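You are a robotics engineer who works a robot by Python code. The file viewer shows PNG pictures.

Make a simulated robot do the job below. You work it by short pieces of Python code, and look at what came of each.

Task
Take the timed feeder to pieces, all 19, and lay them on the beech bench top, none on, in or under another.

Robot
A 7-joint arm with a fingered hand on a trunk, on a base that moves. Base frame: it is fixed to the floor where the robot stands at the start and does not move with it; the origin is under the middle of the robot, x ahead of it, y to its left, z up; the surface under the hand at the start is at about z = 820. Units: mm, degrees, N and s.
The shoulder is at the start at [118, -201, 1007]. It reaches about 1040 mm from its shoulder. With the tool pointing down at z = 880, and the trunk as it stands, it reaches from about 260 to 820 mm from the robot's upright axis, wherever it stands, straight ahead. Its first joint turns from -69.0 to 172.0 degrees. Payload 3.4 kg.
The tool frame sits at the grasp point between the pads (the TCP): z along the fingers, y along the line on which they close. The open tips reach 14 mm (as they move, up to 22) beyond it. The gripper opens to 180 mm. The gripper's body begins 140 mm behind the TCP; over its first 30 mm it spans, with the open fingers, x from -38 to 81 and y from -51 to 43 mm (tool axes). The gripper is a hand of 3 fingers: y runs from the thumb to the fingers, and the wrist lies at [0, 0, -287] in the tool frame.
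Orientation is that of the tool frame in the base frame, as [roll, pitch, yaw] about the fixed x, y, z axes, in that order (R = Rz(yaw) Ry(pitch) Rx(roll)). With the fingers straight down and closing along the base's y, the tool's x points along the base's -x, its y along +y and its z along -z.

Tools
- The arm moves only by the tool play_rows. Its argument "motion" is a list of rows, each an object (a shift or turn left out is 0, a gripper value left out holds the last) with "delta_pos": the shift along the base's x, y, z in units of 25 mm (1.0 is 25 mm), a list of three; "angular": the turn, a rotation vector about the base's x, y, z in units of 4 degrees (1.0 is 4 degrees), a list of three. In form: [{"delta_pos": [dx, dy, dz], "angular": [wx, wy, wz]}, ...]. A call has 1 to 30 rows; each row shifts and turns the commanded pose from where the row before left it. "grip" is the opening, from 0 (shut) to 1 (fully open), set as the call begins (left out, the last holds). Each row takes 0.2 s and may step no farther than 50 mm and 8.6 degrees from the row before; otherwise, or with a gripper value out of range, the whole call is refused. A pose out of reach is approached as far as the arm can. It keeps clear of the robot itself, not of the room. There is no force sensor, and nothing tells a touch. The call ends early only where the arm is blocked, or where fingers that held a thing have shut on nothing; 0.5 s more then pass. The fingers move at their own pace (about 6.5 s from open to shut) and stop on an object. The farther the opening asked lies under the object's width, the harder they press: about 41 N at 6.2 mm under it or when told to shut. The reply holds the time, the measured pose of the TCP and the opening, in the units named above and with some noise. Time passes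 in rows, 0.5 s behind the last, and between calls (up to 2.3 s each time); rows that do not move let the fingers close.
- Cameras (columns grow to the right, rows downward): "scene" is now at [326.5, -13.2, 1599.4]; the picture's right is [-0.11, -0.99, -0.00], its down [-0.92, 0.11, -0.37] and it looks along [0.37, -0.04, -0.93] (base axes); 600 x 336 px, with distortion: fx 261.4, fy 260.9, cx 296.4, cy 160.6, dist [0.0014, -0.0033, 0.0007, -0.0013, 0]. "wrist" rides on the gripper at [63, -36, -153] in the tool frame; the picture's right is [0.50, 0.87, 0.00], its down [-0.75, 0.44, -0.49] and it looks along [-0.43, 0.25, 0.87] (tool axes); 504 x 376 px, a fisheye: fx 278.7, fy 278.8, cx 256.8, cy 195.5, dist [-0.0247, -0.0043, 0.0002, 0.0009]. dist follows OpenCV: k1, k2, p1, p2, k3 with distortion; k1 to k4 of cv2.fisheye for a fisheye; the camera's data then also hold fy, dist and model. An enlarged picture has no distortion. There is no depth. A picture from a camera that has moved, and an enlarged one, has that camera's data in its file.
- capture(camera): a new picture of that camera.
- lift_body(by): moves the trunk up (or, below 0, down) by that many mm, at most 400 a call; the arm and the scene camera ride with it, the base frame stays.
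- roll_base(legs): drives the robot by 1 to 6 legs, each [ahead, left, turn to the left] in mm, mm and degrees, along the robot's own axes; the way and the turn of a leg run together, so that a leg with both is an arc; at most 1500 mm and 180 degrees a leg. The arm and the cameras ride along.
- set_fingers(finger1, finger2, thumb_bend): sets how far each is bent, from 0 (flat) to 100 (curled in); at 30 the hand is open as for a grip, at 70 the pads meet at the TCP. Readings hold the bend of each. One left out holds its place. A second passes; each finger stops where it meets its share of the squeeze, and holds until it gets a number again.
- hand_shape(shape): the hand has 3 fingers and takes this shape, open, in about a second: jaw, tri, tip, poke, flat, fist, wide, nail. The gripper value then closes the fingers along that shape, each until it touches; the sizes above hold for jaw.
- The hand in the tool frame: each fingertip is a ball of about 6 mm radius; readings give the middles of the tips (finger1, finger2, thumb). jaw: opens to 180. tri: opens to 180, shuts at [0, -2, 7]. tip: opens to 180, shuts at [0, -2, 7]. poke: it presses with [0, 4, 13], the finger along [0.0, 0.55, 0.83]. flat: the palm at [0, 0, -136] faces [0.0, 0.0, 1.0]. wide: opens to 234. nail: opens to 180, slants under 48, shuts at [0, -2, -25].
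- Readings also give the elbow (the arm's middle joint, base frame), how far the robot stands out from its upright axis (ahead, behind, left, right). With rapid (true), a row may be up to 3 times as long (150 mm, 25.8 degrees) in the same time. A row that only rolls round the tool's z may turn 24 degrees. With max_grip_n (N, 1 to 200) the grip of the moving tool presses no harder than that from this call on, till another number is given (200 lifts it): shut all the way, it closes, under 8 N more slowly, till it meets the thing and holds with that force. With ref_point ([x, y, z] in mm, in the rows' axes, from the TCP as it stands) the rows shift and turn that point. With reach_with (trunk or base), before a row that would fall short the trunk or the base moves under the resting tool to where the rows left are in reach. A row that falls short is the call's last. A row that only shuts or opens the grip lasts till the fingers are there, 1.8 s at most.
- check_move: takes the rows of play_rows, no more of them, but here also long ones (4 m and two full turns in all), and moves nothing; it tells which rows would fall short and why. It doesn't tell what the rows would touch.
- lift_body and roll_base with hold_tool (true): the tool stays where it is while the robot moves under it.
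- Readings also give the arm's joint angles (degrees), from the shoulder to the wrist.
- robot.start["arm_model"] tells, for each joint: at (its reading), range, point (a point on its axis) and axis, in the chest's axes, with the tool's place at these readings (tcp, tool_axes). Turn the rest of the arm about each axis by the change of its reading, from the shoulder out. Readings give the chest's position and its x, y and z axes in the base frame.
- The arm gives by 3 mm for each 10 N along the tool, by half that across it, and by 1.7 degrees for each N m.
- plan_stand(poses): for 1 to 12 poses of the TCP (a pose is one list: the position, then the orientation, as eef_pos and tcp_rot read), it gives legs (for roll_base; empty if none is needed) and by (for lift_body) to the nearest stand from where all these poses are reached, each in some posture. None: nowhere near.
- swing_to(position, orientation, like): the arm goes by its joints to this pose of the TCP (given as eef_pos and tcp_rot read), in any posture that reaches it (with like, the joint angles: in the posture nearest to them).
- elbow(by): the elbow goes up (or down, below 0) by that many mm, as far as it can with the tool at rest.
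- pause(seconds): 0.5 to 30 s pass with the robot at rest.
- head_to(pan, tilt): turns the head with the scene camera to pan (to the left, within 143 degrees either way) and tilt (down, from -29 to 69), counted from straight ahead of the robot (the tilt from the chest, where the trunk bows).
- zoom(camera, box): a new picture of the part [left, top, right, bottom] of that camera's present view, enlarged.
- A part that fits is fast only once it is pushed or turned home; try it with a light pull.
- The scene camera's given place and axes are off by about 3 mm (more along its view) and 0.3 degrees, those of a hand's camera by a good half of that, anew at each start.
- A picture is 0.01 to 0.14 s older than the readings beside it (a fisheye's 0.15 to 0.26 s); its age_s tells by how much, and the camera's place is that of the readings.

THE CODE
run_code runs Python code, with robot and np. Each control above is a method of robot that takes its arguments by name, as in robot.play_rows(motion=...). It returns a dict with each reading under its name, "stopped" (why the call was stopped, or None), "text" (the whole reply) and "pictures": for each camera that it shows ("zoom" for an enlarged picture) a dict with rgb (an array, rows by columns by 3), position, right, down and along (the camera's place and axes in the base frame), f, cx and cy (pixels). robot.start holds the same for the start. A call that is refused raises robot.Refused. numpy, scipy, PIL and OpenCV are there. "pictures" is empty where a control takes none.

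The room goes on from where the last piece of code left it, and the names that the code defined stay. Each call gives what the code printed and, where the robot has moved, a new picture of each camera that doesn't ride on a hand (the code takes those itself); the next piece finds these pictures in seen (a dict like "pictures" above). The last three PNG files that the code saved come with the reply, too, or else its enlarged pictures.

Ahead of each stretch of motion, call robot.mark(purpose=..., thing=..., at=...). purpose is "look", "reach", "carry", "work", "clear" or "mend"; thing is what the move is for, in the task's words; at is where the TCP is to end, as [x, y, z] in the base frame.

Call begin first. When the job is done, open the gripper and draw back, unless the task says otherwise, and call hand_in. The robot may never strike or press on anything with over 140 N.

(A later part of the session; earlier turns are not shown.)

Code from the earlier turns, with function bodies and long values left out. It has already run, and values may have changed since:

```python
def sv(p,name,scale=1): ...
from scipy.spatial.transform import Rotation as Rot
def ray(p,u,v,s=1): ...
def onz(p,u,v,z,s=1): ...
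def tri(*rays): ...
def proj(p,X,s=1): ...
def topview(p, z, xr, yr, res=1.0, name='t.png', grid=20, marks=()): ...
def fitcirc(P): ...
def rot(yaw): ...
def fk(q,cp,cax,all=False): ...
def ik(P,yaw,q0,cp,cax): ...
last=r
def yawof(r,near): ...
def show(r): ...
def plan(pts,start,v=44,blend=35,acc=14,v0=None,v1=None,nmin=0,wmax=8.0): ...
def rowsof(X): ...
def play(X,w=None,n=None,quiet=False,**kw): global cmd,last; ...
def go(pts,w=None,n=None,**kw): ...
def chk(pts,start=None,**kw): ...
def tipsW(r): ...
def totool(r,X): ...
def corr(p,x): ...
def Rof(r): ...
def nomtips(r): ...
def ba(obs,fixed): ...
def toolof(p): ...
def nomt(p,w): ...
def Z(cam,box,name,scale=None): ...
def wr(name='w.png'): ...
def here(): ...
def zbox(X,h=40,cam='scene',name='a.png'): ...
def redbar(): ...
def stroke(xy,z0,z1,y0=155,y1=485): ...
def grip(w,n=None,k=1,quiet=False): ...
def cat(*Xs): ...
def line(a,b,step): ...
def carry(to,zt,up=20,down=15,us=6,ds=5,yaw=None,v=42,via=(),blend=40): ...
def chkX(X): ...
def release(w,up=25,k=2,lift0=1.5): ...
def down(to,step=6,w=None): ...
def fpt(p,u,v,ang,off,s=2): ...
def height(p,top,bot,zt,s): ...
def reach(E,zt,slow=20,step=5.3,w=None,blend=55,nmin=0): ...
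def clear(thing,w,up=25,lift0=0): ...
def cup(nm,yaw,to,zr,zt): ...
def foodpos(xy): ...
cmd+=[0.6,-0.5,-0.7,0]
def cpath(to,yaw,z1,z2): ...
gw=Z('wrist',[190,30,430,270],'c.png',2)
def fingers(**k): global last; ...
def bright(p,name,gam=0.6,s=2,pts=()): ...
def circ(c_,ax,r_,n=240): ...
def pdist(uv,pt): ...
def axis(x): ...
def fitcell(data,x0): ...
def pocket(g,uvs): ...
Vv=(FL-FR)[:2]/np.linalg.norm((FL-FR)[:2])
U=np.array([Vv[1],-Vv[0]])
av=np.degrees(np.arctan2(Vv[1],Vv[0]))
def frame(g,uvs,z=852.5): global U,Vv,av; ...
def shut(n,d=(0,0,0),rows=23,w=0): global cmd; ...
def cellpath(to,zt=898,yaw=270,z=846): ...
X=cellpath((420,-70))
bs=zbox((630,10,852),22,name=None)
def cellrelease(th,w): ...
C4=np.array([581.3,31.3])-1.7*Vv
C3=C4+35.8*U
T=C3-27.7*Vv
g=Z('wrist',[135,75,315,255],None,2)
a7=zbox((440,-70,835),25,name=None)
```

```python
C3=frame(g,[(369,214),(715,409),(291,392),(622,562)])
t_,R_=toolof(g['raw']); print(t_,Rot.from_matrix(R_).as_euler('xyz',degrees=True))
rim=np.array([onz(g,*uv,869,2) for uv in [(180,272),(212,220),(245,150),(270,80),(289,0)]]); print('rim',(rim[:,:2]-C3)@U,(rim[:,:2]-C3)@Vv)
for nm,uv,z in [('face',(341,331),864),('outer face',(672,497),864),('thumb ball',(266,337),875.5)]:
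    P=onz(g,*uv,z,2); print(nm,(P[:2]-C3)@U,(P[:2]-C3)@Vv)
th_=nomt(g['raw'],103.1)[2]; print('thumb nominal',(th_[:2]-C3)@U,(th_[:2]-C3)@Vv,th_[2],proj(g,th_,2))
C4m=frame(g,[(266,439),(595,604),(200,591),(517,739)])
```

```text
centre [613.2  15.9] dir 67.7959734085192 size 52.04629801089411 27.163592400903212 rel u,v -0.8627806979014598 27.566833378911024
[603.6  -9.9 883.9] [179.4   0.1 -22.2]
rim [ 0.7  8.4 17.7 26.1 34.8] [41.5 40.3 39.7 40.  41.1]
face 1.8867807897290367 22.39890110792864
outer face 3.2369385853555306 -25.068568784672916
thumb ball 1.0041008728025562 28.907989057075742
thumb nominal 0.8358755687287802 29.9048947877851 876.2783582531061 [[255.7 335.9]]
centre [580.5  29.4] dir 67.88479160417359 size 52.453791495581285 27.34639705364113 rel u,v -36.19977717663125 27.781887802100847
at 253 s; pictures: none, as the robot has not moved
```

```python
def play(X,w=None,n=None,quiet=False,tilt=None,**kw):
    global cmd,last
    rows=rowsof(X)
    if tilt is not None:
        for r_ in rows: r_['angular'][0]=float(tilt[0]/4/len(rows)); r_['angular'][1]=float(tilt[1]/4/len(rows))
    if w is not None: kw['grip']=float(w/180)
    if n is not None: kw['max_grip_n']=n
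    for i in range(0,len(rows),30):
        r=robot.play_rows(motion=rows[i:i+30],**kw); last=r
        cmd=X[min(i+30,len(rows))].copy()
        if r['stopped']:
            show(r); cmd=np.r_[r['eef_pos'],yawof(r,cmd[3])]; raise RuntimeError('stopped: '+str(r['stopped']))
    if not quiet: show(r)
    return r
T=cmd[:2]-0.8*U+0.4*Vv
A=np.r_[T,877,cmd[3]]; E=np.r_[T,867.2,cmd[3]]
play(cat(line(cmd,A,3.2),line(A,E,2.5)),tilt=0.8*U); h=here(); print(h)
g=Z('wrist',[135,75,315,255],None,2); bright(g,'b.png',0.7,1.5)
assert h[2]<869.6 and last['fingertips'][2][2]>6
shut(12,(0,0,np.clip(868.2-h[2],0,1.2)),rows=22)
g=Z('wrist',[155,85,305,235],None,2); bright(g,'c.png',0.7)
a7=zbox((*C3,860),14,name=None); bright(a7,'a.png',0.7,1.6)
```

```text
t 254.2 pos [601.8, -8.7, 867.3] rot [-179.5, 0.2, -22.4] | cmd [602.7  -8.8 867.2 337.7] | w 103.0 bend [47.0, 47.0, 47.0] tips [[50.2, 28.9, 7.0], [-49.7, 29.4, 7.1], [0.3, -57.6, 7.9]] q [138.0, 60.1, -103.2, 107.6, -73.0, 96.7, -21.0] stopped None
  >> joints allow a turn about the tool's z of: [200.0, -150.0]
[602.   -8.2 867. ]
t 258.6 pos [603.1, -9.8, 865.9] rot [-179.4, 0.2, -22.2] | cmd [602.7  -8.8 868.4 337.7] | w 49.4 bend [71.0, 70.0, 48.0] tips [[4.0, 1.7, 5.0], [-2.7, 6.6, 6.9], [-1.1, -54.7, 6.8]] q [138.0, 60.2, -103.1, 107.5, -72.9, 96.8, -21.2] stopped None
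  >> joints allow a turn about the tool's z of: [200.0, -150.0]
[602.6  -9.  866.5]
at 259 s; pictures: scene, b.png, c.png, a.png
```

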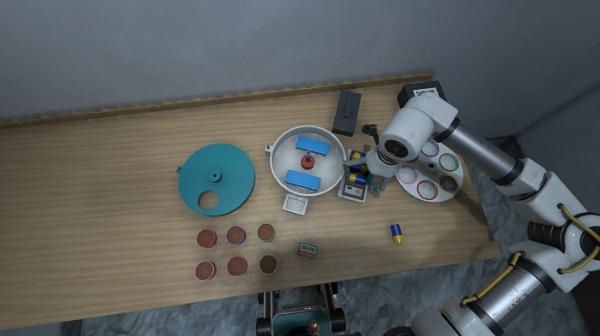

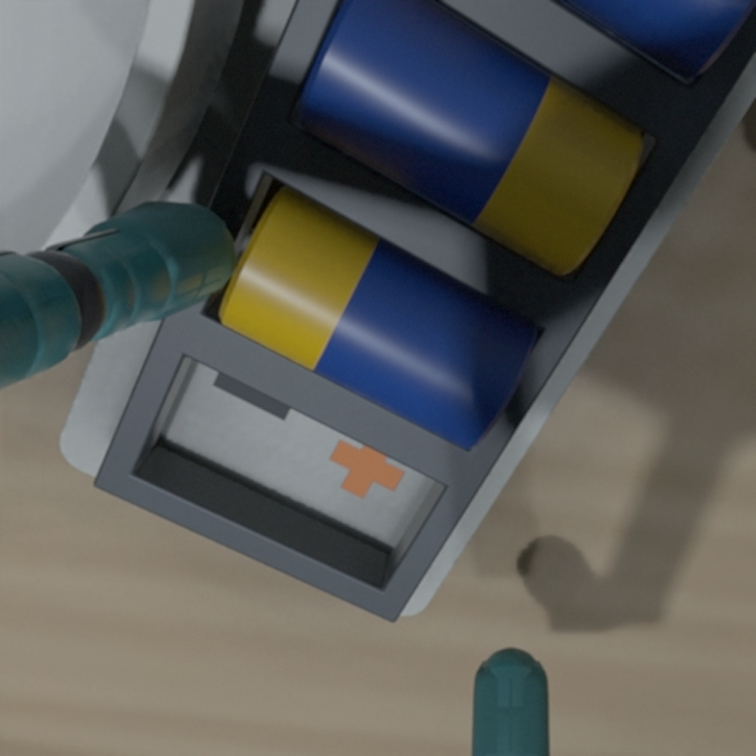

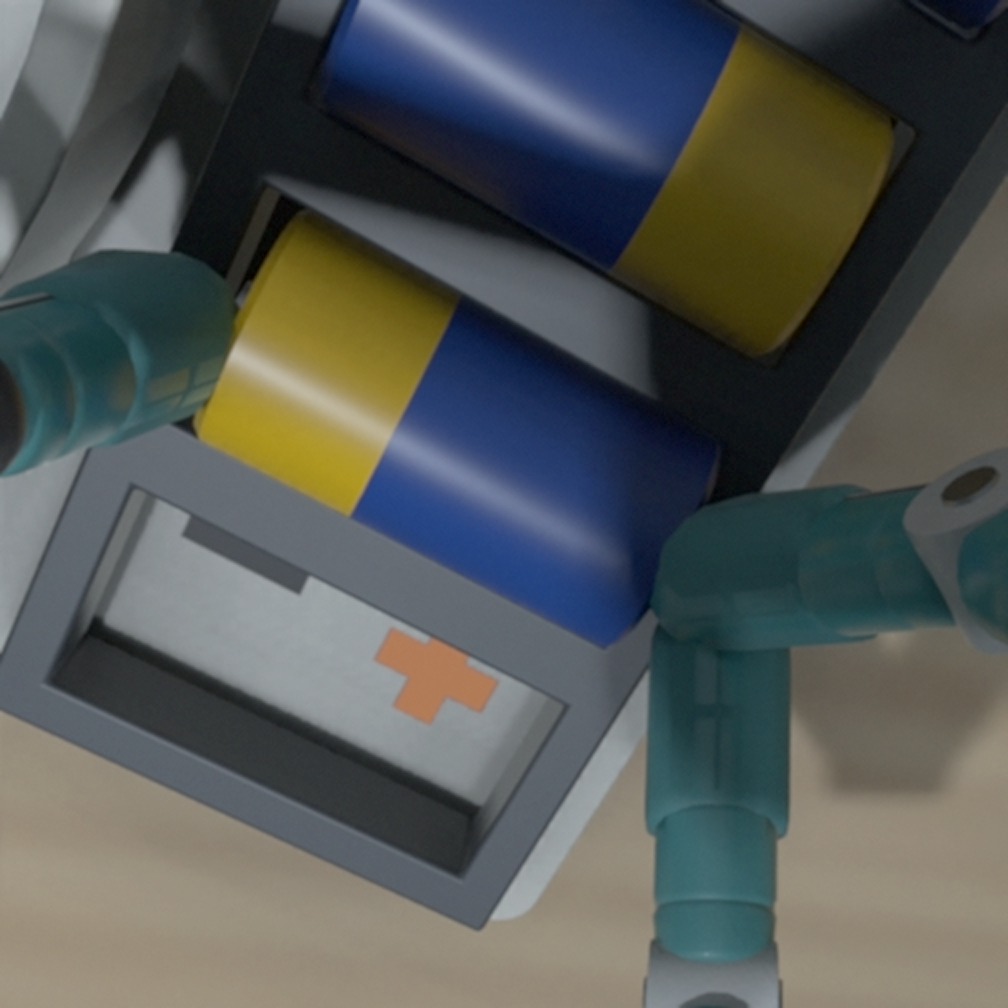

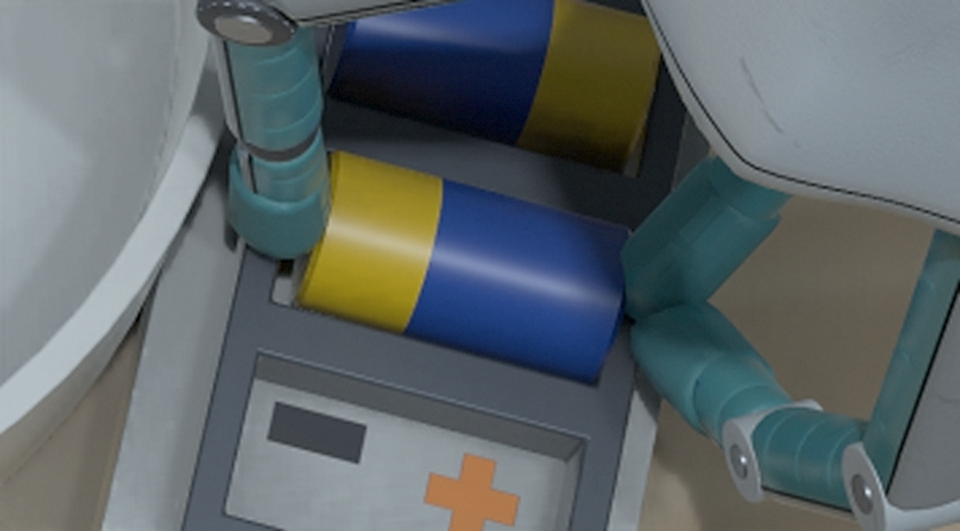

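```python
robot.mark(purpose='carry',thing='second battery of the timed feeder',at=[420,-20,845])
play(line(cmd,cmd+np.r_[0,0,8,0],2)); print(here())
g=Z('wrist',[155,85,305,235],None,2); bright(g,'c.png',0.7,1.5)
a7=zbox((*C3,860),14,name=None); bright(a7,'a.png',0.7,1.6)
```

```text
t 260.0 pos [603.1, -9.3, 875.5] rot [-179.4, 0.3, -22.3] | cmd [602.7  -8.8 876.4 337.7] | w 47.7 bend [71.0, 71.0, 48.0] tips [[4.0, 1.7, 5.0], [-2.8, 2.7, 6.7], [-0.3, -54.0, 7.7]] q [138.5, 59.9, -102.6, 107.1, -72.4, 97.6, -21.1] stopped None
  >> joints allow a turn about the tool's z of: [200.0, -150.0]
[602.7  -8.3 875.8]
at 260 s; pictures: scene, c.png, a.png
```

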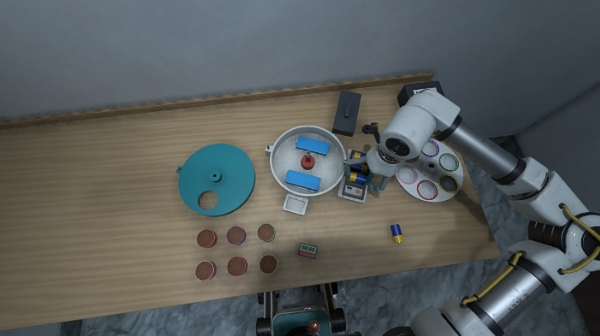

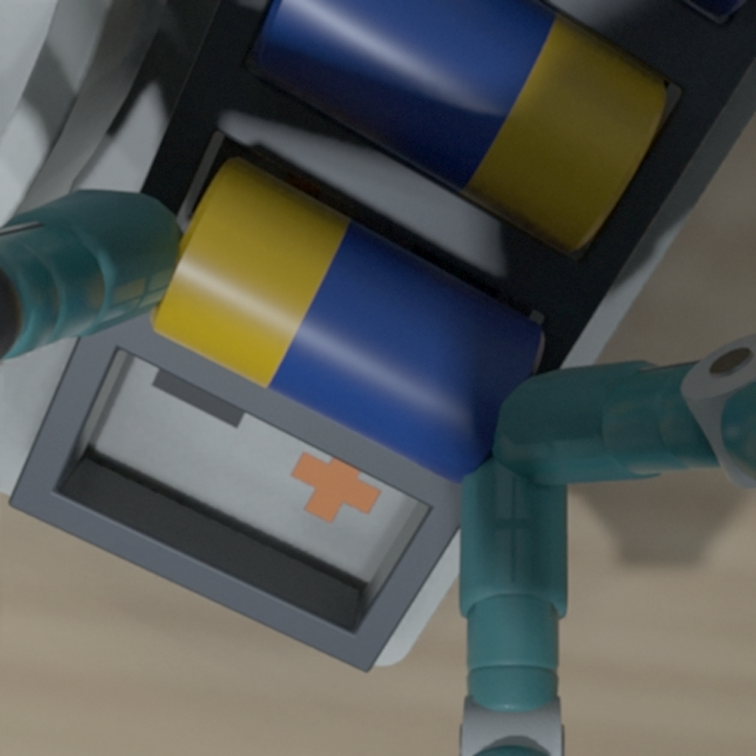

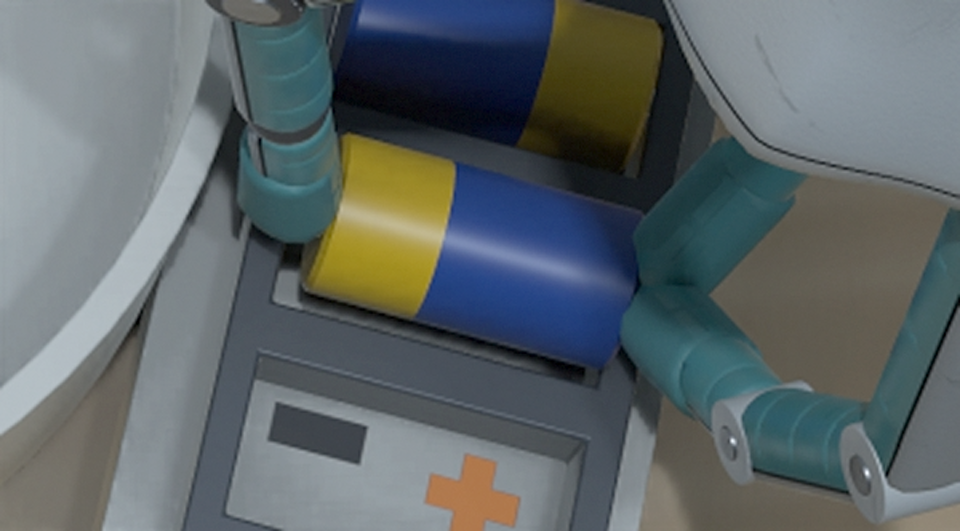

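```python
X=cellpath((420,-18),z=844.3); assert chkX(cat(X,line(X[-1],X[-1]+[0,0,45,0],45)))
play(X); print(here()); assert last['grip_width']>44
g=Z('wrist',[155,85,305,235],None,2); bright(g,'b.png',0.7,1)
cellrelease('second battery of the timed feeder',103)
C2=C3+35.8*U-0.5*Vv; T=C2-26.3*Vv+1.0*U
robot.mark(purpose='reach',thing='third battery of the timed feeder',at=[*map(float,T),868])
reach((*T,883,av+270),905,slow=8,step=4,blend=20)
g=Z('wrist',[135,75,315,255],None,2); bright(g,'c.png',0.7)
a7=zbox((440,-40,835),25,name=None); bright(a7,'a.png',0.7,1)
```

```text
21 rows: every row is in reach
t 264.3 pos [418.7, -17.5, 846.8] rot [-179.5, 0.1, -90.1] | cmd [420.  -18.  844.3 270. ] | w 47.7 bend [71.0, 71.0, 48.0] tips [[4.0, 1.7, 5.0], [-2.8, 2.7, 6.7], [-0.6, -54.3, 6.6]] q [148.7, 77.7, -105.5, 138.8, -67.9, 98.7, 61.4] stopped None
  >> joints allow a turn about the tool's z of: [110.0, -230.0]
[418.8 -17.6 846.4]
t 267.6 pos [423.1, -19.4, 869.0] rot [-179.5, 0.1, -90.0] | cmd [423. -18. 869. 270.] | w 103.4 bend [47.0, 47.0, 47.0] tips [[49.9, 29.6, 7.3], [-50.2, 28.1, 7.3], [0.0, -57.4, 6.9]] q [149.7, 76.6, -103.2, 136.6, -65.1, 100.9, 61.0] stopped None
  >> joints allow a turn about the tool's z of: [110.0, -230.0]
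15 rows: every row is in reach
t 271.1 pos [637.7, -22.4, 880.5] rot [-179.5, 0.3, -22.1] | cmd [637.2 -22.8 883.  337.9] | w 103.4 bend [47.0, 47.0, 47.0] tips [[49.9, 29.6, 7.3], [-50.2, 28.1, 7.3], [0.0, -57.4, 6.9]] q [137.8, 57.9, -102.7, 99.9, -73.2, 98.4, -26.5] stopped None
  >> joints allow a turn about the tool's z of: [200.0, -140.0]
at [637.5 -22.1 880.9]
at 271 s; pictures: scene, b.png, c.png, a.png
```

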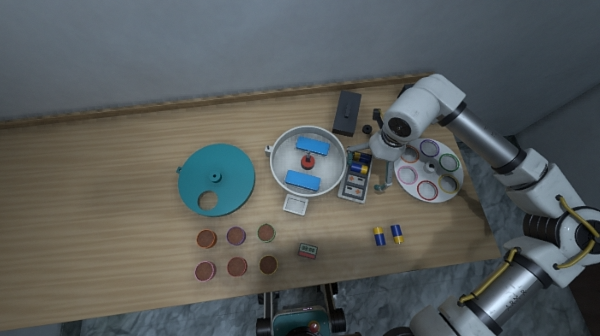

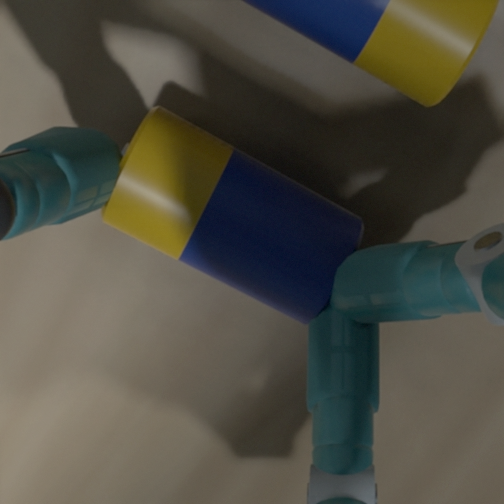

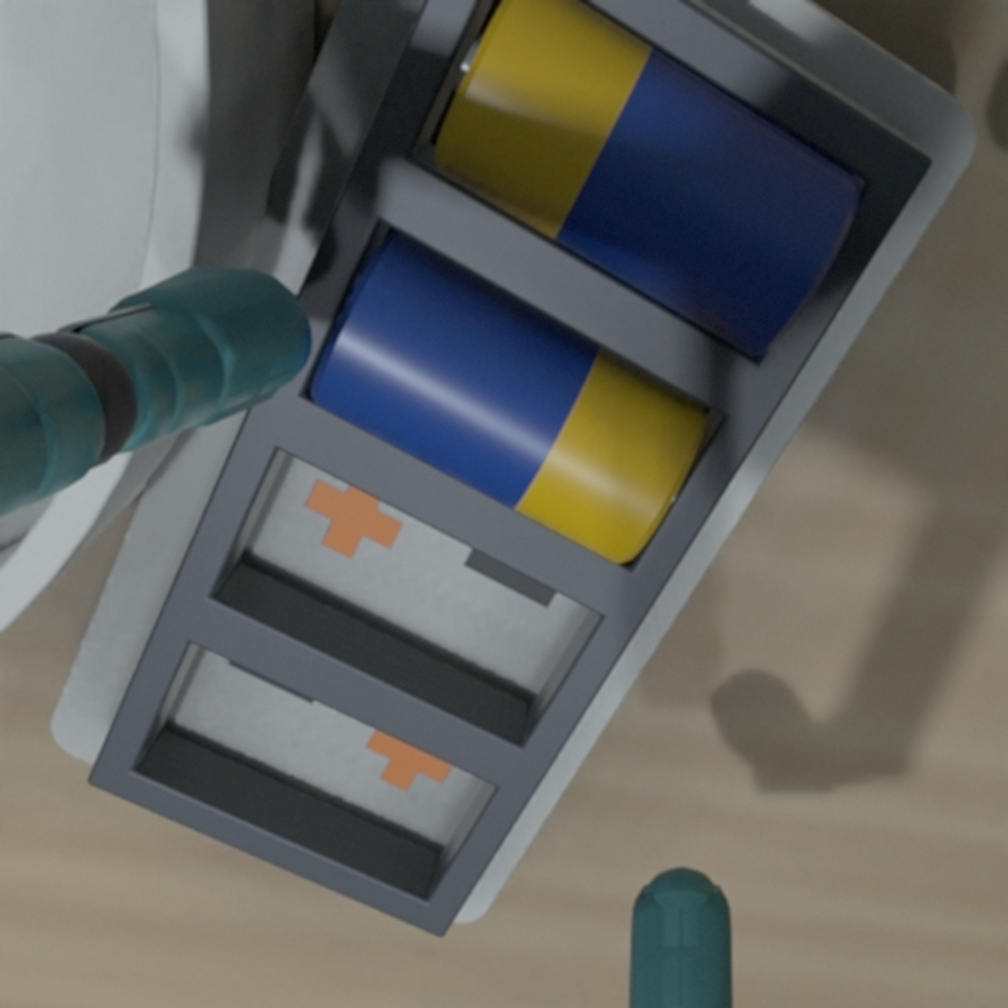

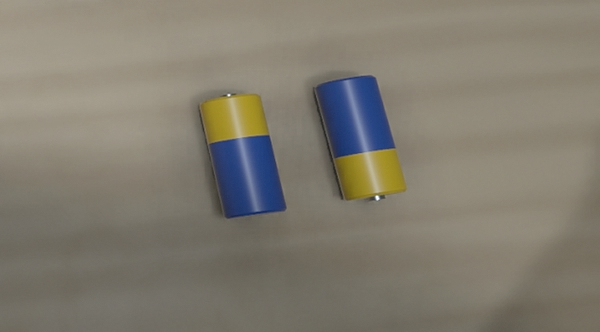

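```python
C2=frame(g,[(380,218),(727,415),(299,396),(633,571)])
t_,R_=toolof(g['raw']); print(t_,Rot.from_matrix(R_).as_euler('xyz',degrees=True))
rim=np.array([onz(g,*uv,869,2) for uv in [(130,460),(192,265),(203,190),(210,100)]]); print('rim',(rim[:,:2]-C2)@U,(rim[:,:2]-C2)@Vv)
for nm,uv,z in [('face',(336,331),864),('outer face',(672,497),864),('thumb ball',(258,332),874.5)]:
    P=onz(g,*uv,z,2); print(nm,(P[:2]-C2)@U,(P[:2]-C2)@Vv)
th_=nomt(g['raw'],103.4)[2]; print('thumb nominal',(th_[:2]-C2)@U,(th_[:2]-C2)@Vv,th_[2],proj(g,th_,2))
for z in (851,852.5,854): print(z,np.linalg.norm(onz(g,89,779,z,2)-onz(g,442,937,z,2)),np.linalg.norm(onz(g,931,159,z,2)-onz(g,442,937,z,2)))
```

```text
centre [647.2   3. ] dir 67.8877455469705 size 52.126542834215584 27.287941584384452 rel u,v -0.2229114275055064 26.72679733671247
[637.4 -21.8 881.3] [-179.4    0.2  -22.2]
rim [-25.4   2.   10.9  20.5] [40.  41.5 43.3 45.9]
face 1.5084982872644812 24.044301760123194
outer face 3.459968199401939 -23.368994751875427
thumb ball 0.6578165321005437 30.897168437972148
thumb nominal 0.2532820795333748 31.049622906520643 874.9102759221065 [[254.5 335.1]]
851 63.18761647181688 147.06676615364705
852.5 62.67240667872502 145.8676350201836
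854 62.1571968856332 144.66850388672003
at 271 s; pictures: none, as the robot has not moved
```

```python
def cellpick(th,to,du=0,dv=0,zc=868.4,tilt=None):
    T=cmd[:2]+du*U+dv*Vv
    A=np.r_[T,877,cmd[3]]; E=np.r_[T,zc,cmd[3]]
    play(cat(line(cmd,A,3.2),line(A,E,2.5)),tilt=tilt); h=here(); print(h)
    g=Z('wrist',[135,75,315,255],None,2); bright(g,'b.png',0.7,1)
    assert h[2]<869.6 and last['fingertips'][2][2]>5.5
    shut(12,(0,0,np.clip(868-h[2],-1,1.2)),rows=22)
    tp=np.array(last['fingertips']); assert 45<last['grip_width']<53 and tp[2,1]<-52
    robot.mark(purpose='carry',thing=th,at=[*to,846])
    play(line(cmd,cmd+np.r_[0,0,8,0],2)); print(here())
    g=Z('wrist',[155,85,305,235],None,2); bright(g,'c.png',0.7,1.5)
    a7=zbox((*(cmd[:2]+27*Vv),860),14,name=None); bright(a7,'a.png',0.7,1.6)
cellpick('third battery of the timed feeder',(420,34),0,0.2,tilt=-0.3*U)
```

```text
t 272.7 pos [636.9, -22.6, 867.3] rot [-179.9, 0.3, -22.0] | cmd [637.3 -22.6 868.4 337.9] | w 103.4 bend [47.0, 47.0, 47.0] tips [[49.9, 29.6, 7.3], [-50.2, 28.1, 7.3], [0.0, -57.4, 6.9]] q [136.7, 58.0, -103.0, 100.8, -74.3, 97.5, -26.0] stopped None
  >> joints allow a turn about the tool's z of: [200.0, -140.0]
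[637.1 -22.  867.4]
t 281.1 pos [637.9, -22.0, 867.9] rot [-179.9, 0.3, -22.0] | cmd [637.3 -22.6 869.  337.9] | w 46.4 bend [70.0, 71.0, 48.0] tips [[4.0, 1.6, 5.4], [-3.0, 2.2, 7.2], [0.4, -55.5, 8.0]] q [136.7, 58.1, -103.0, 100.7, -74.3, 97.6, -26.1] stopped None
  >> joints allow a turn about the tool's z of: [200.0, -140.0]
[638.  -21.6 868.1]
t 282.5 pos [638.3, -23.3, 876.5] rot [-179.9, 0.2, -22.0] | cmd [637.3 -22.6 877.  337.9] | w 46.3 bend [70.0, 71.0, 48.0] tips [[4.5, 1.5, 6.9], [-3.0, 2.2, 7.2], [0.4, -55.5, 8.0]] q [137.2, 57.9, -102.5, 100.0, -73.9, 98.5, -26.3] stopped None
  >> joints allow a turn about the tool's z of: [200.0, -140.0]
[637.9 -23.2 876. ]
at 283 s; pictures: scene, b.png, c.png, a.png
```

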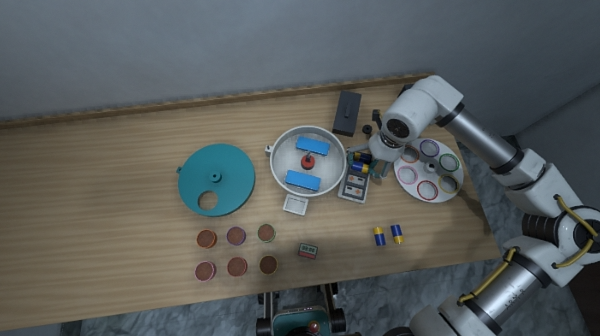

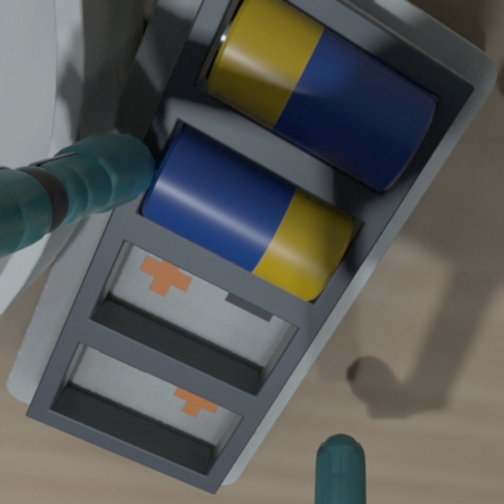

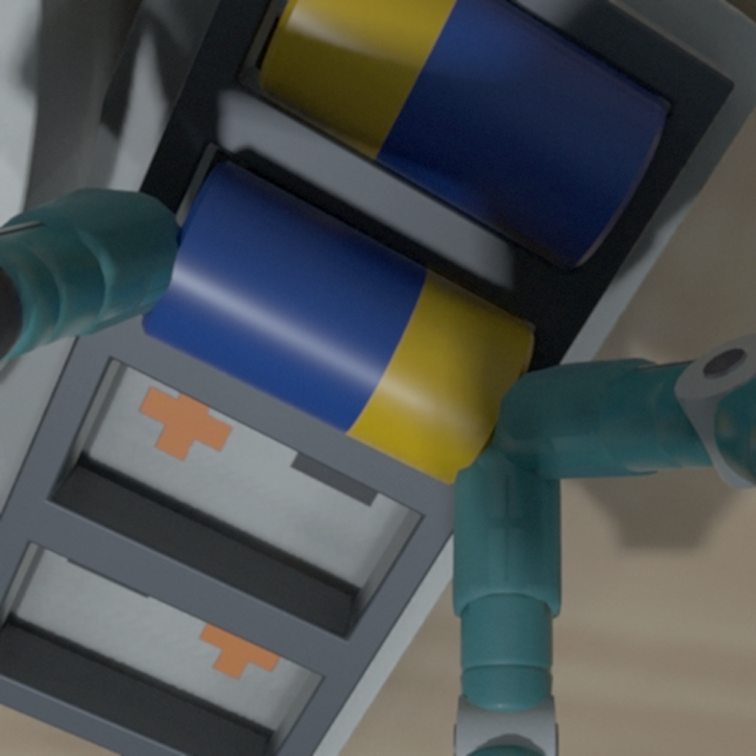

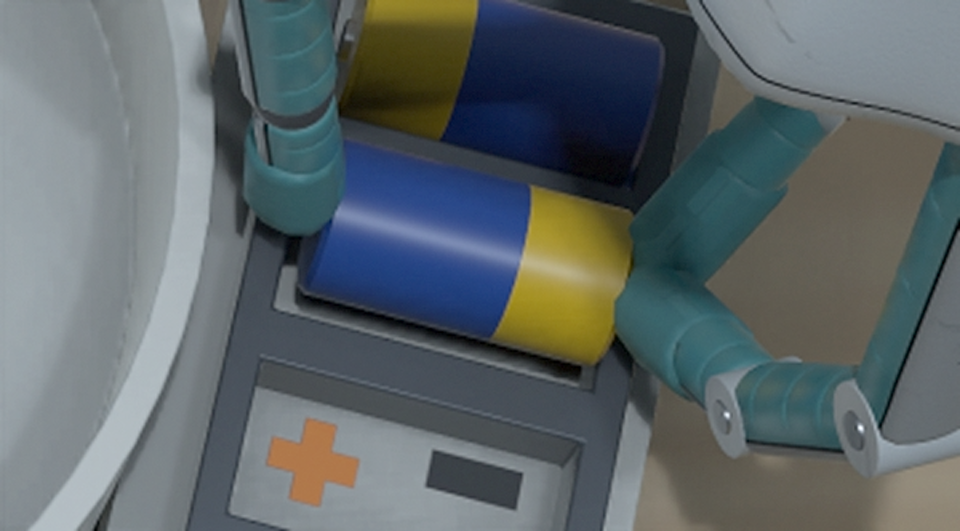

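```python
X=cellpath((420,34),z=846); assert chkX(cat(X,line(X[-1],X[-1]+[0,0,45,0],45)))
play(X); print(here()); assert last['grip_width']>44
cellrelease('third battery of the timed feeder',106)
C1=C2+35.8*U-0.5*Vv; T=C1-27.7*Vv
robot.mark(purpose='reach',thing='fourth battery of the timed feeder',at=[*map(float,T),868])
reach((*T,883.5,av+270),905,slow=8,step=4,blend=20)
g=Z('wrist',[135,75,315,255],None,2); bright(g,'c.png',0.7)
a7=zbox((440,-20,835),25,name=None); bright(a7,'a.png',0.7,1)
ins=zbox((685,160,850),38,name='b.png')
```

```text
21 rows: every row is in reach
t 286.9 pos [419.0, 34.4, 848.2] rot [179.9, 0.1, -90.1] | cmd [420.  34. 846. 270.] | w 46.3 bend [70.0, 71.0, 48.0] tips [[4.3, 2.1, 7.5], [-3.0, 2.2, 7.2], [0.4, -55.5, 8.0]] q [147.7, 66.3, -105.8, 138.9, -65.5, 92.0, 70.6] stopped None
  >> joints allow a turn about the tool's z of: [100.0, -240.0]
[419.7  34.5 847.9]
t 290.4 pos [423.5, 33.7, 870.3] rot [179.9, 0.1, -90.1] | cmd [423.   34.  870.7 270. ] | w 104.6 bend [47.0, 47.0, 47.0] tips [[51.7, 29.9, 6.6], [-50.5, 29.1, 6.9], [-0.2, -59.3, 6.6]] q [150.7, 65.7, -105.4, 137.0, -62.3, 93.7, 69.6] stopped None
  >> joints allow a turn about the tool's z of: [100.0, -250.0]
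15 rows: every row is in reach
t 293.7 pos [669.6, -35.8, 882.8] rot [179.9, 0.0, -22.3] | cmd [669.8 -36.6 883.5 337.9] | w 104.6 bend [47.0, 47.0, 47.0] tips [[51.7, 29.9, 6.6], [-50.5, 29.1, 6.9], [-0.2, -59.3, 6.6]] q [136.1, 55.6, -102.6, 93.1, -74.9, 99.0, -30.9] stopped None
  >> joints allow a turn about the tool's z of: [210.0, -140.0]
at [669.8 -35.8 882. ]
at 294 s; pictures: scene, c.png, a.png, b.png
```

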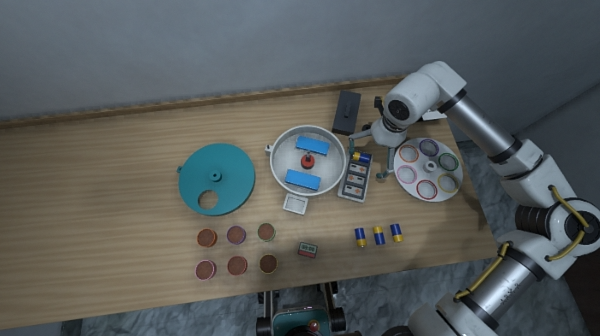

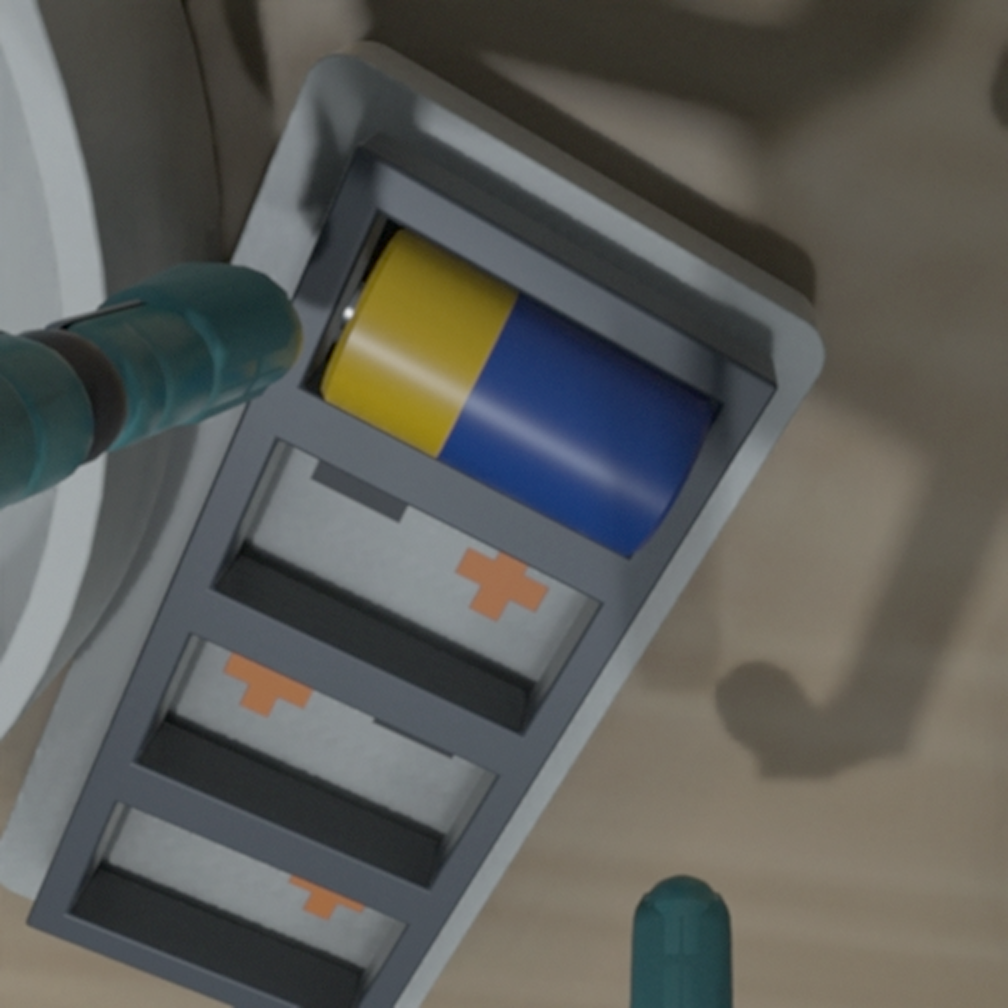

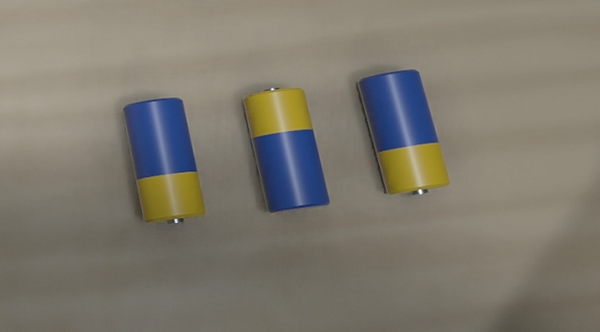

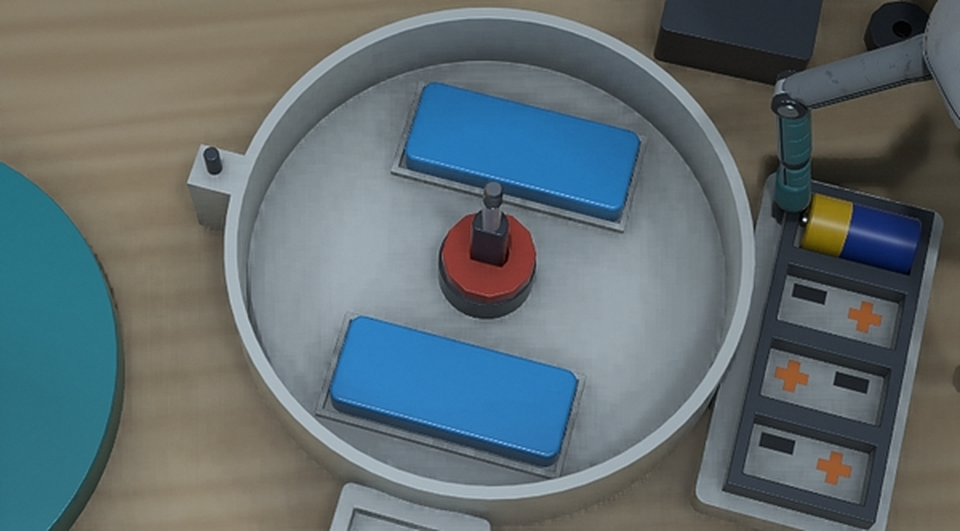

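```python
C1=frame(g,[(377,208),(724,403),(298,387),(630,558)])
t_,R_=toolof(g['raw']); du=(C1-t_[:2])@U+0.3; dv=(C1-t_[:2])@Vv-27.7; print(du,dv); assert abs(du)<2.5 and abs(dv)<2.5
def shut(n,d=(0,0,0),rows=23,w=0):
    global cmd
    c1=cmd+np.r_[d,0]
    if np.linalg.norm(d)<0.7: rows=3; c1=cmd.copy()
    try: play(np.array([cmd]+[c1]*rows),w=w,n=n)
    except RuntimeError as ex:
        if 'left the tool' not in str(ex): raise
        cmd[:3]=here()
    print(here())
cellpick('fourth battery of the timed feeder',(420,86),du,dv,zc=868.6,tilt=0.2*U)
```

```text
centre [681.5 -11. ] dir 67.94539150432237 size 51.41688106224046 26.905294649156044 rel u,v 1.4482492796492576 27.377787256610876
1.7482492796492577 -0.3222127433891231
t 295.5 pos [671.6, -37.9, 867.8] rot [-179.7, 0.1, -22.1] | cmd [671.3 -37.5 868.6 337.9] | w 104.6 bend [47.0, 47.0, 47.0] tips [[51.7, 29.9, 6.6], [-50.5, 29.1, 6.9], [-0.2, -59.3, 6.6]] q [134.6, 56.2, -102.7, 93.5, -75.6, 97.6, -31.5] stopped None
  >> joints allow a turn about the tool's z of: [210.0, -140.0]
[672.1 -37.9 867.4]
t 300.5 pos [671.8, -37.9, 867.3] rot [-179.8, 0.1, -22.2] | cmd [671.3 -37.5 868.6 337.9] | w 48.6 bend [70.0, 71.0, 48.0] tips [[3.2, 7.2, 7.6], [-3.5, 1.8, 4.7], [0.4, -55.0, 7.2]] q [134.6, 56.1, -102.7, 93.6, -75.7, 97.6, -31.3] stopped None
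  >> joints allow a turn about the tool's z of: [210.0, -140.0]
[672.3 -37.9 866.9]
t 301.9 pos [671.4, -36.2, 876.3] rot [-179.7, 0.1, -22.1] | cmd [671.3 -37.5 876.6 337.9] | w 48.0 bend [70.0, 71.0, 48.0] tips [[3.1, 4.8, 7.0], [-3.5, 1.8, 4.7], [0.4, -55.0, 7.2]] q [135.1, 55.9, -102.2, 93.1, -75.2, 98.5, -31.4] stopped None
  >> joints allow a turn about the tool's z of: [210.0, -140.0]
[671.5 -36.1 875.5]
at 302 s; pictures: scene, b.png, c.png, a.png
```

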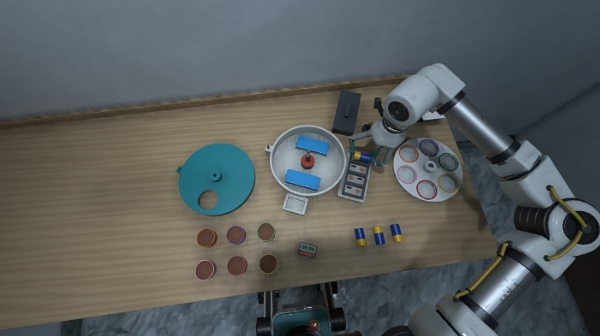

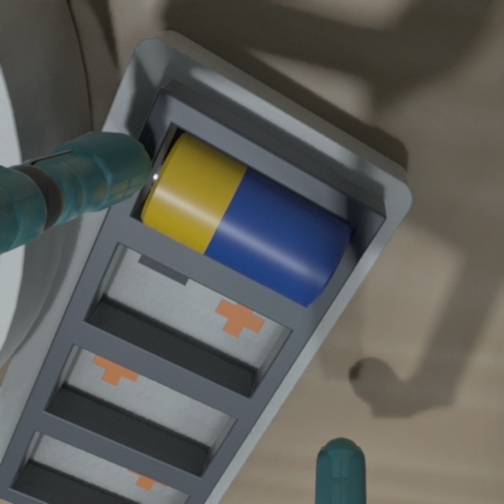

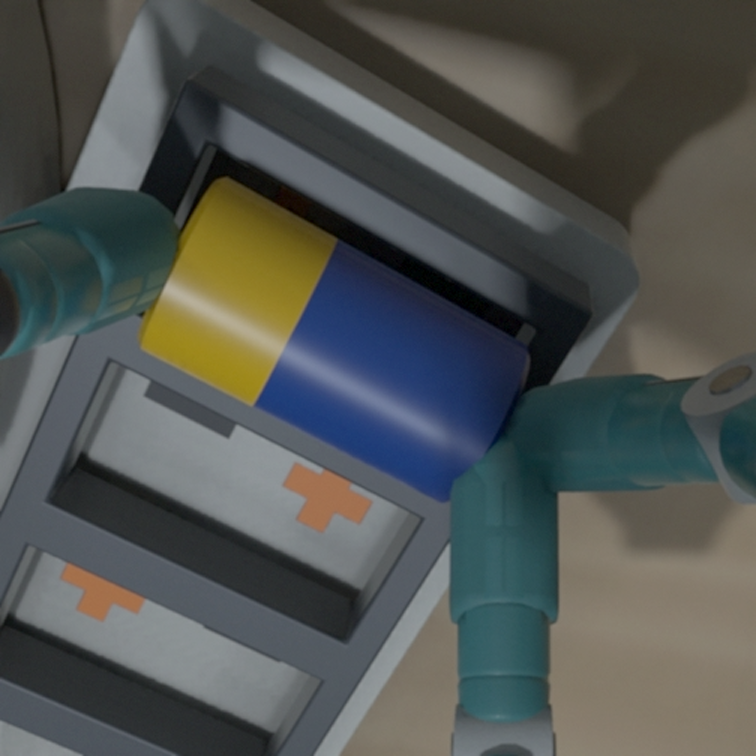

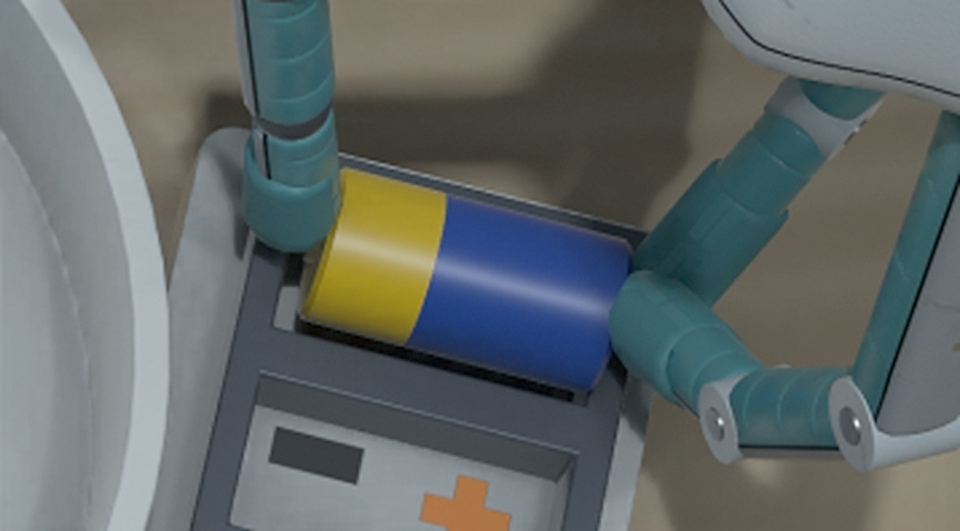

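```python
X=cellpath((420,86),zt=902,z=845.5); assert chkX(cat(X,line(X[-1],X[-1]+[0,0,45,0],45)))
play(X); print(here()); assert last['grip_width']>44
g=Z('wrist',[155,85,305,235],None,2); bright(g,'c.png',0.7,1)
# heights from the pair of views taken before the housing slid
print('back pack top corner',tri(ray(bs,194,93,1.6),ray(gw,840,372,2)),'frame',tri(ray(bs,202,122,1.6),ray(gw,774,374,2)))
print('front pack top corner',tri(ray(bs,147,309,1.6),ray(gw,532,141,2)),'frame',tri(ray(bs,161,310,1.6),ray(gw,523,188,2)))
print('front pack outer',tri(ray(bs,122,416,1.6),ray(gw,374,14,2)),'frame',tri(ray(bs,132,440,1.6),ray(gw,324,36,2)))
i1=topview(ins,847,(560,820),(30,290),0.3,'t.png',10)
rimp=[onz(ins,*uv,869,1.6) for uv in [(236,255),(490,19),(742,245),(490,488),(305,95),(672,95),(315,425),(665,420)]]; print(fitcirc(rimp))
print('shaft',onz(ins,493,191,924.5,1.6))
```

```text
23 rows: every row is in reach
t 306.8 pos [419.4, 85.4, 845.9] rot [-179.7, 0.1, -90.3] | cmd [420.   86.  845.5 270. ] | w 47.8 bend [70.0, 71.0, 48.0] tips [[3.1, 4.8, 7.0], [-3.5, 1.8, 4.7], [0.4, -55.0, 7.2]] q [148.4, 54.8, -106.5, 138.7, -64.0, 84.8, 79.5] stopped None
  >> joints allow a turn about the tool's z of: [100.0, -260.0]
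[419.2  86.3 846.8]
back pack top corner (array([673.4,  78.5, 880.3]), [1.2, 1.2]) frame (array([670.7,  75.4, 866. ]), [0.9, 0.9])
front pack top corner (array([612.3, 100.9, 887.5]), [3.7, 3.7]) frame (array([615.4,  95.8, 876.3]), [3.3, 3.3])
front pack outer (array([584.6, 111.1, 896.4]), [3.8, 3.8]) frame (array([578.9, 108.7, 894.3]), [4.4, 4.4])
(array([689.3, 156.5]), 109.7, array([ 0.1,  0.6,  0.5, -0. , -1.3,  0.2,  1. , -1.2]))
shaft [689.2 156.6 924.5]
at 307 s; pictures: scene, c.png, t.png
```

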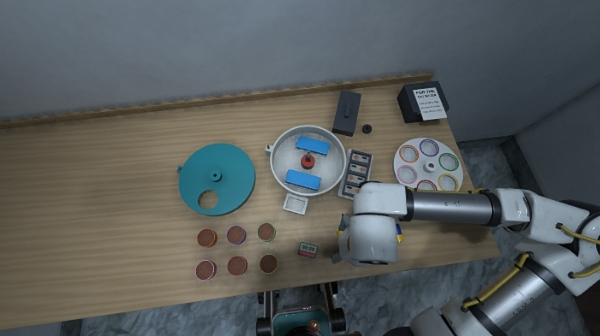

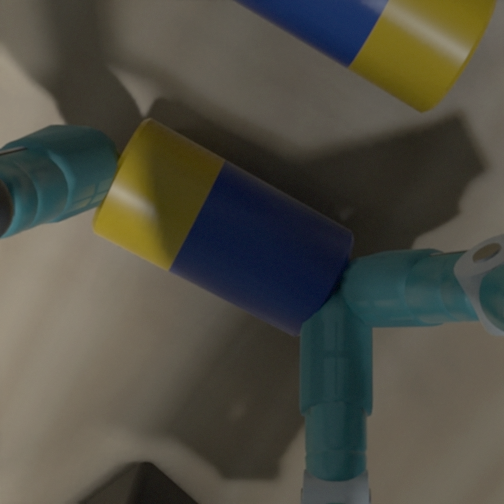

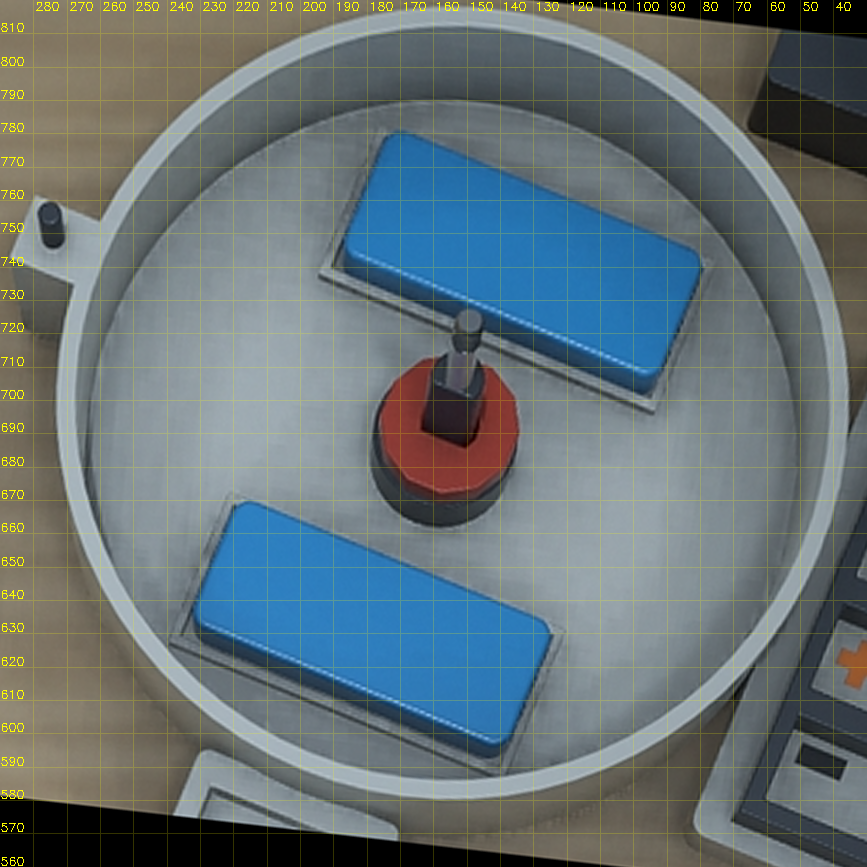

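```python
DC=np.array([689.3,156.5])
def chkP(P):
    X=np.array([cmd]+[list(p) for p in P],float); print(robot.check_move(motion=rowsof(X))['text'].split('\nfingertips')[0])
Tb=DC+38.7*U; Tf=DC-38.7*U; print(Tb,Tf,av)
base=[(420,86,900,270),(*Tb,960,248),(*Tb,847,248),(*Tb,905,248),(831,222,905,295),(831,222,836,295),(831,222,955,295),(*DC,960,338),(*DC,861,338),(*DC,955,338),(530,-85,900,385),(530,-85,832,385),(530,-85,900,385),(*Tf,955,428),(*Tf,847,428),(*Tf,905,428)]
chkP(base)
for to in [(440,-200,400),(450,-200,360),(460,-180,428),(450,560,450)]:
    print(to); chkP(base+[(to[0],to[1],885,to[2]),(to[0],to[1],836,to[2]),(to[0],to[1],890,to[2])])
```

```text
[725.2 142. ] [653.4 171. ] 67.94539150432237
every row is in reach
(440, -200, 400)
every row is in reach
(450, -200, 360)
every row is in reach
(460, -180, 428)
every row is in reach
(450, 560, 450)
every row is in reach
at 307 s; pictures: scene
```

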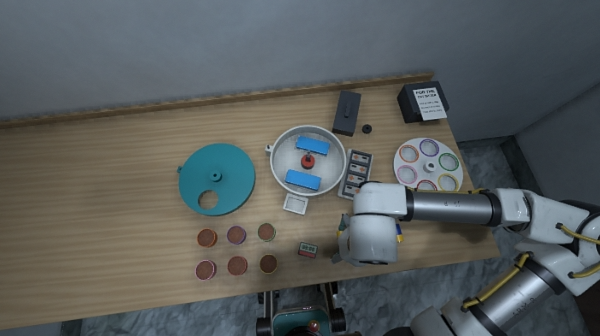

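```python
cellrelease('fourth battery of the timed feeder',103)
robot.mark(purpose='reach',thing='rear ice pack of the timed feeder',at=[*map(float,Tb),846])
X=plan([(cmd[0],cmd[1],925,270),(620,123,960,255),(*Tb,960,av+180),(*Tb,895,av+180)],cmd,v=42,blend=[35,60,30],v1=6,acc=12); assert chkX(X)
c_,s_=np.cos(np.radians(10)),np.sin(np.radians(10))
play(X,w=86,tilt=-2.7*np.array([[c_,-s_],[s_,c_]])@Vv); print(here())
g=Z('wrist',[135,55,375,295],None,2); bright(g,'c.png',0.8)
a7=zbox((720,145,850),25,name='a.png'); a8=zbox((440,20,835),25,name=None); bright(a8,'b.png',0.7,1)
```

```text
t 311.8 pos [423.2, 86.6, 870.0] rot [-179.7, 0.0, -90.2] | cmd [423.   86.  870.2 270. ] | w 103.4 bend [47.0, 47.0, 47.0] tips [[50.1, 28.9, 7.9], [-49.3, 29.2, 7.0], [0.3, -57.0, 6.7]] q [149.8, 54.7, -104.4, 136.5, -60.9, 87.4, 78.1] stopped None
  >> joints allow a turn about the tool's z of: [100.0, -260.0]
14 rows: every row is in reach
t 315.2 pos [726.2, 142.8, 894.3] rot [-177.0, 0.0, -111.9] | cmd [725.2 142.  895.  247.9] | w 85.4 bend [51.0, 51.0, 51.0] tips [[43.1, 25.0, 8.9], [-43.4, 25.0, 6.9], [0.5, -49.1, 6.7]] q [139.4, 30.1, -109.2, 82.0, -67.2, 89.7, 69.4] stopped None
  >> joints allow a turn about the tool's z of: [110.0, -240.0]
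[726.3 142.5 894.6]
at 315 s; pictures: scene, c.png, a.png, b.png
```

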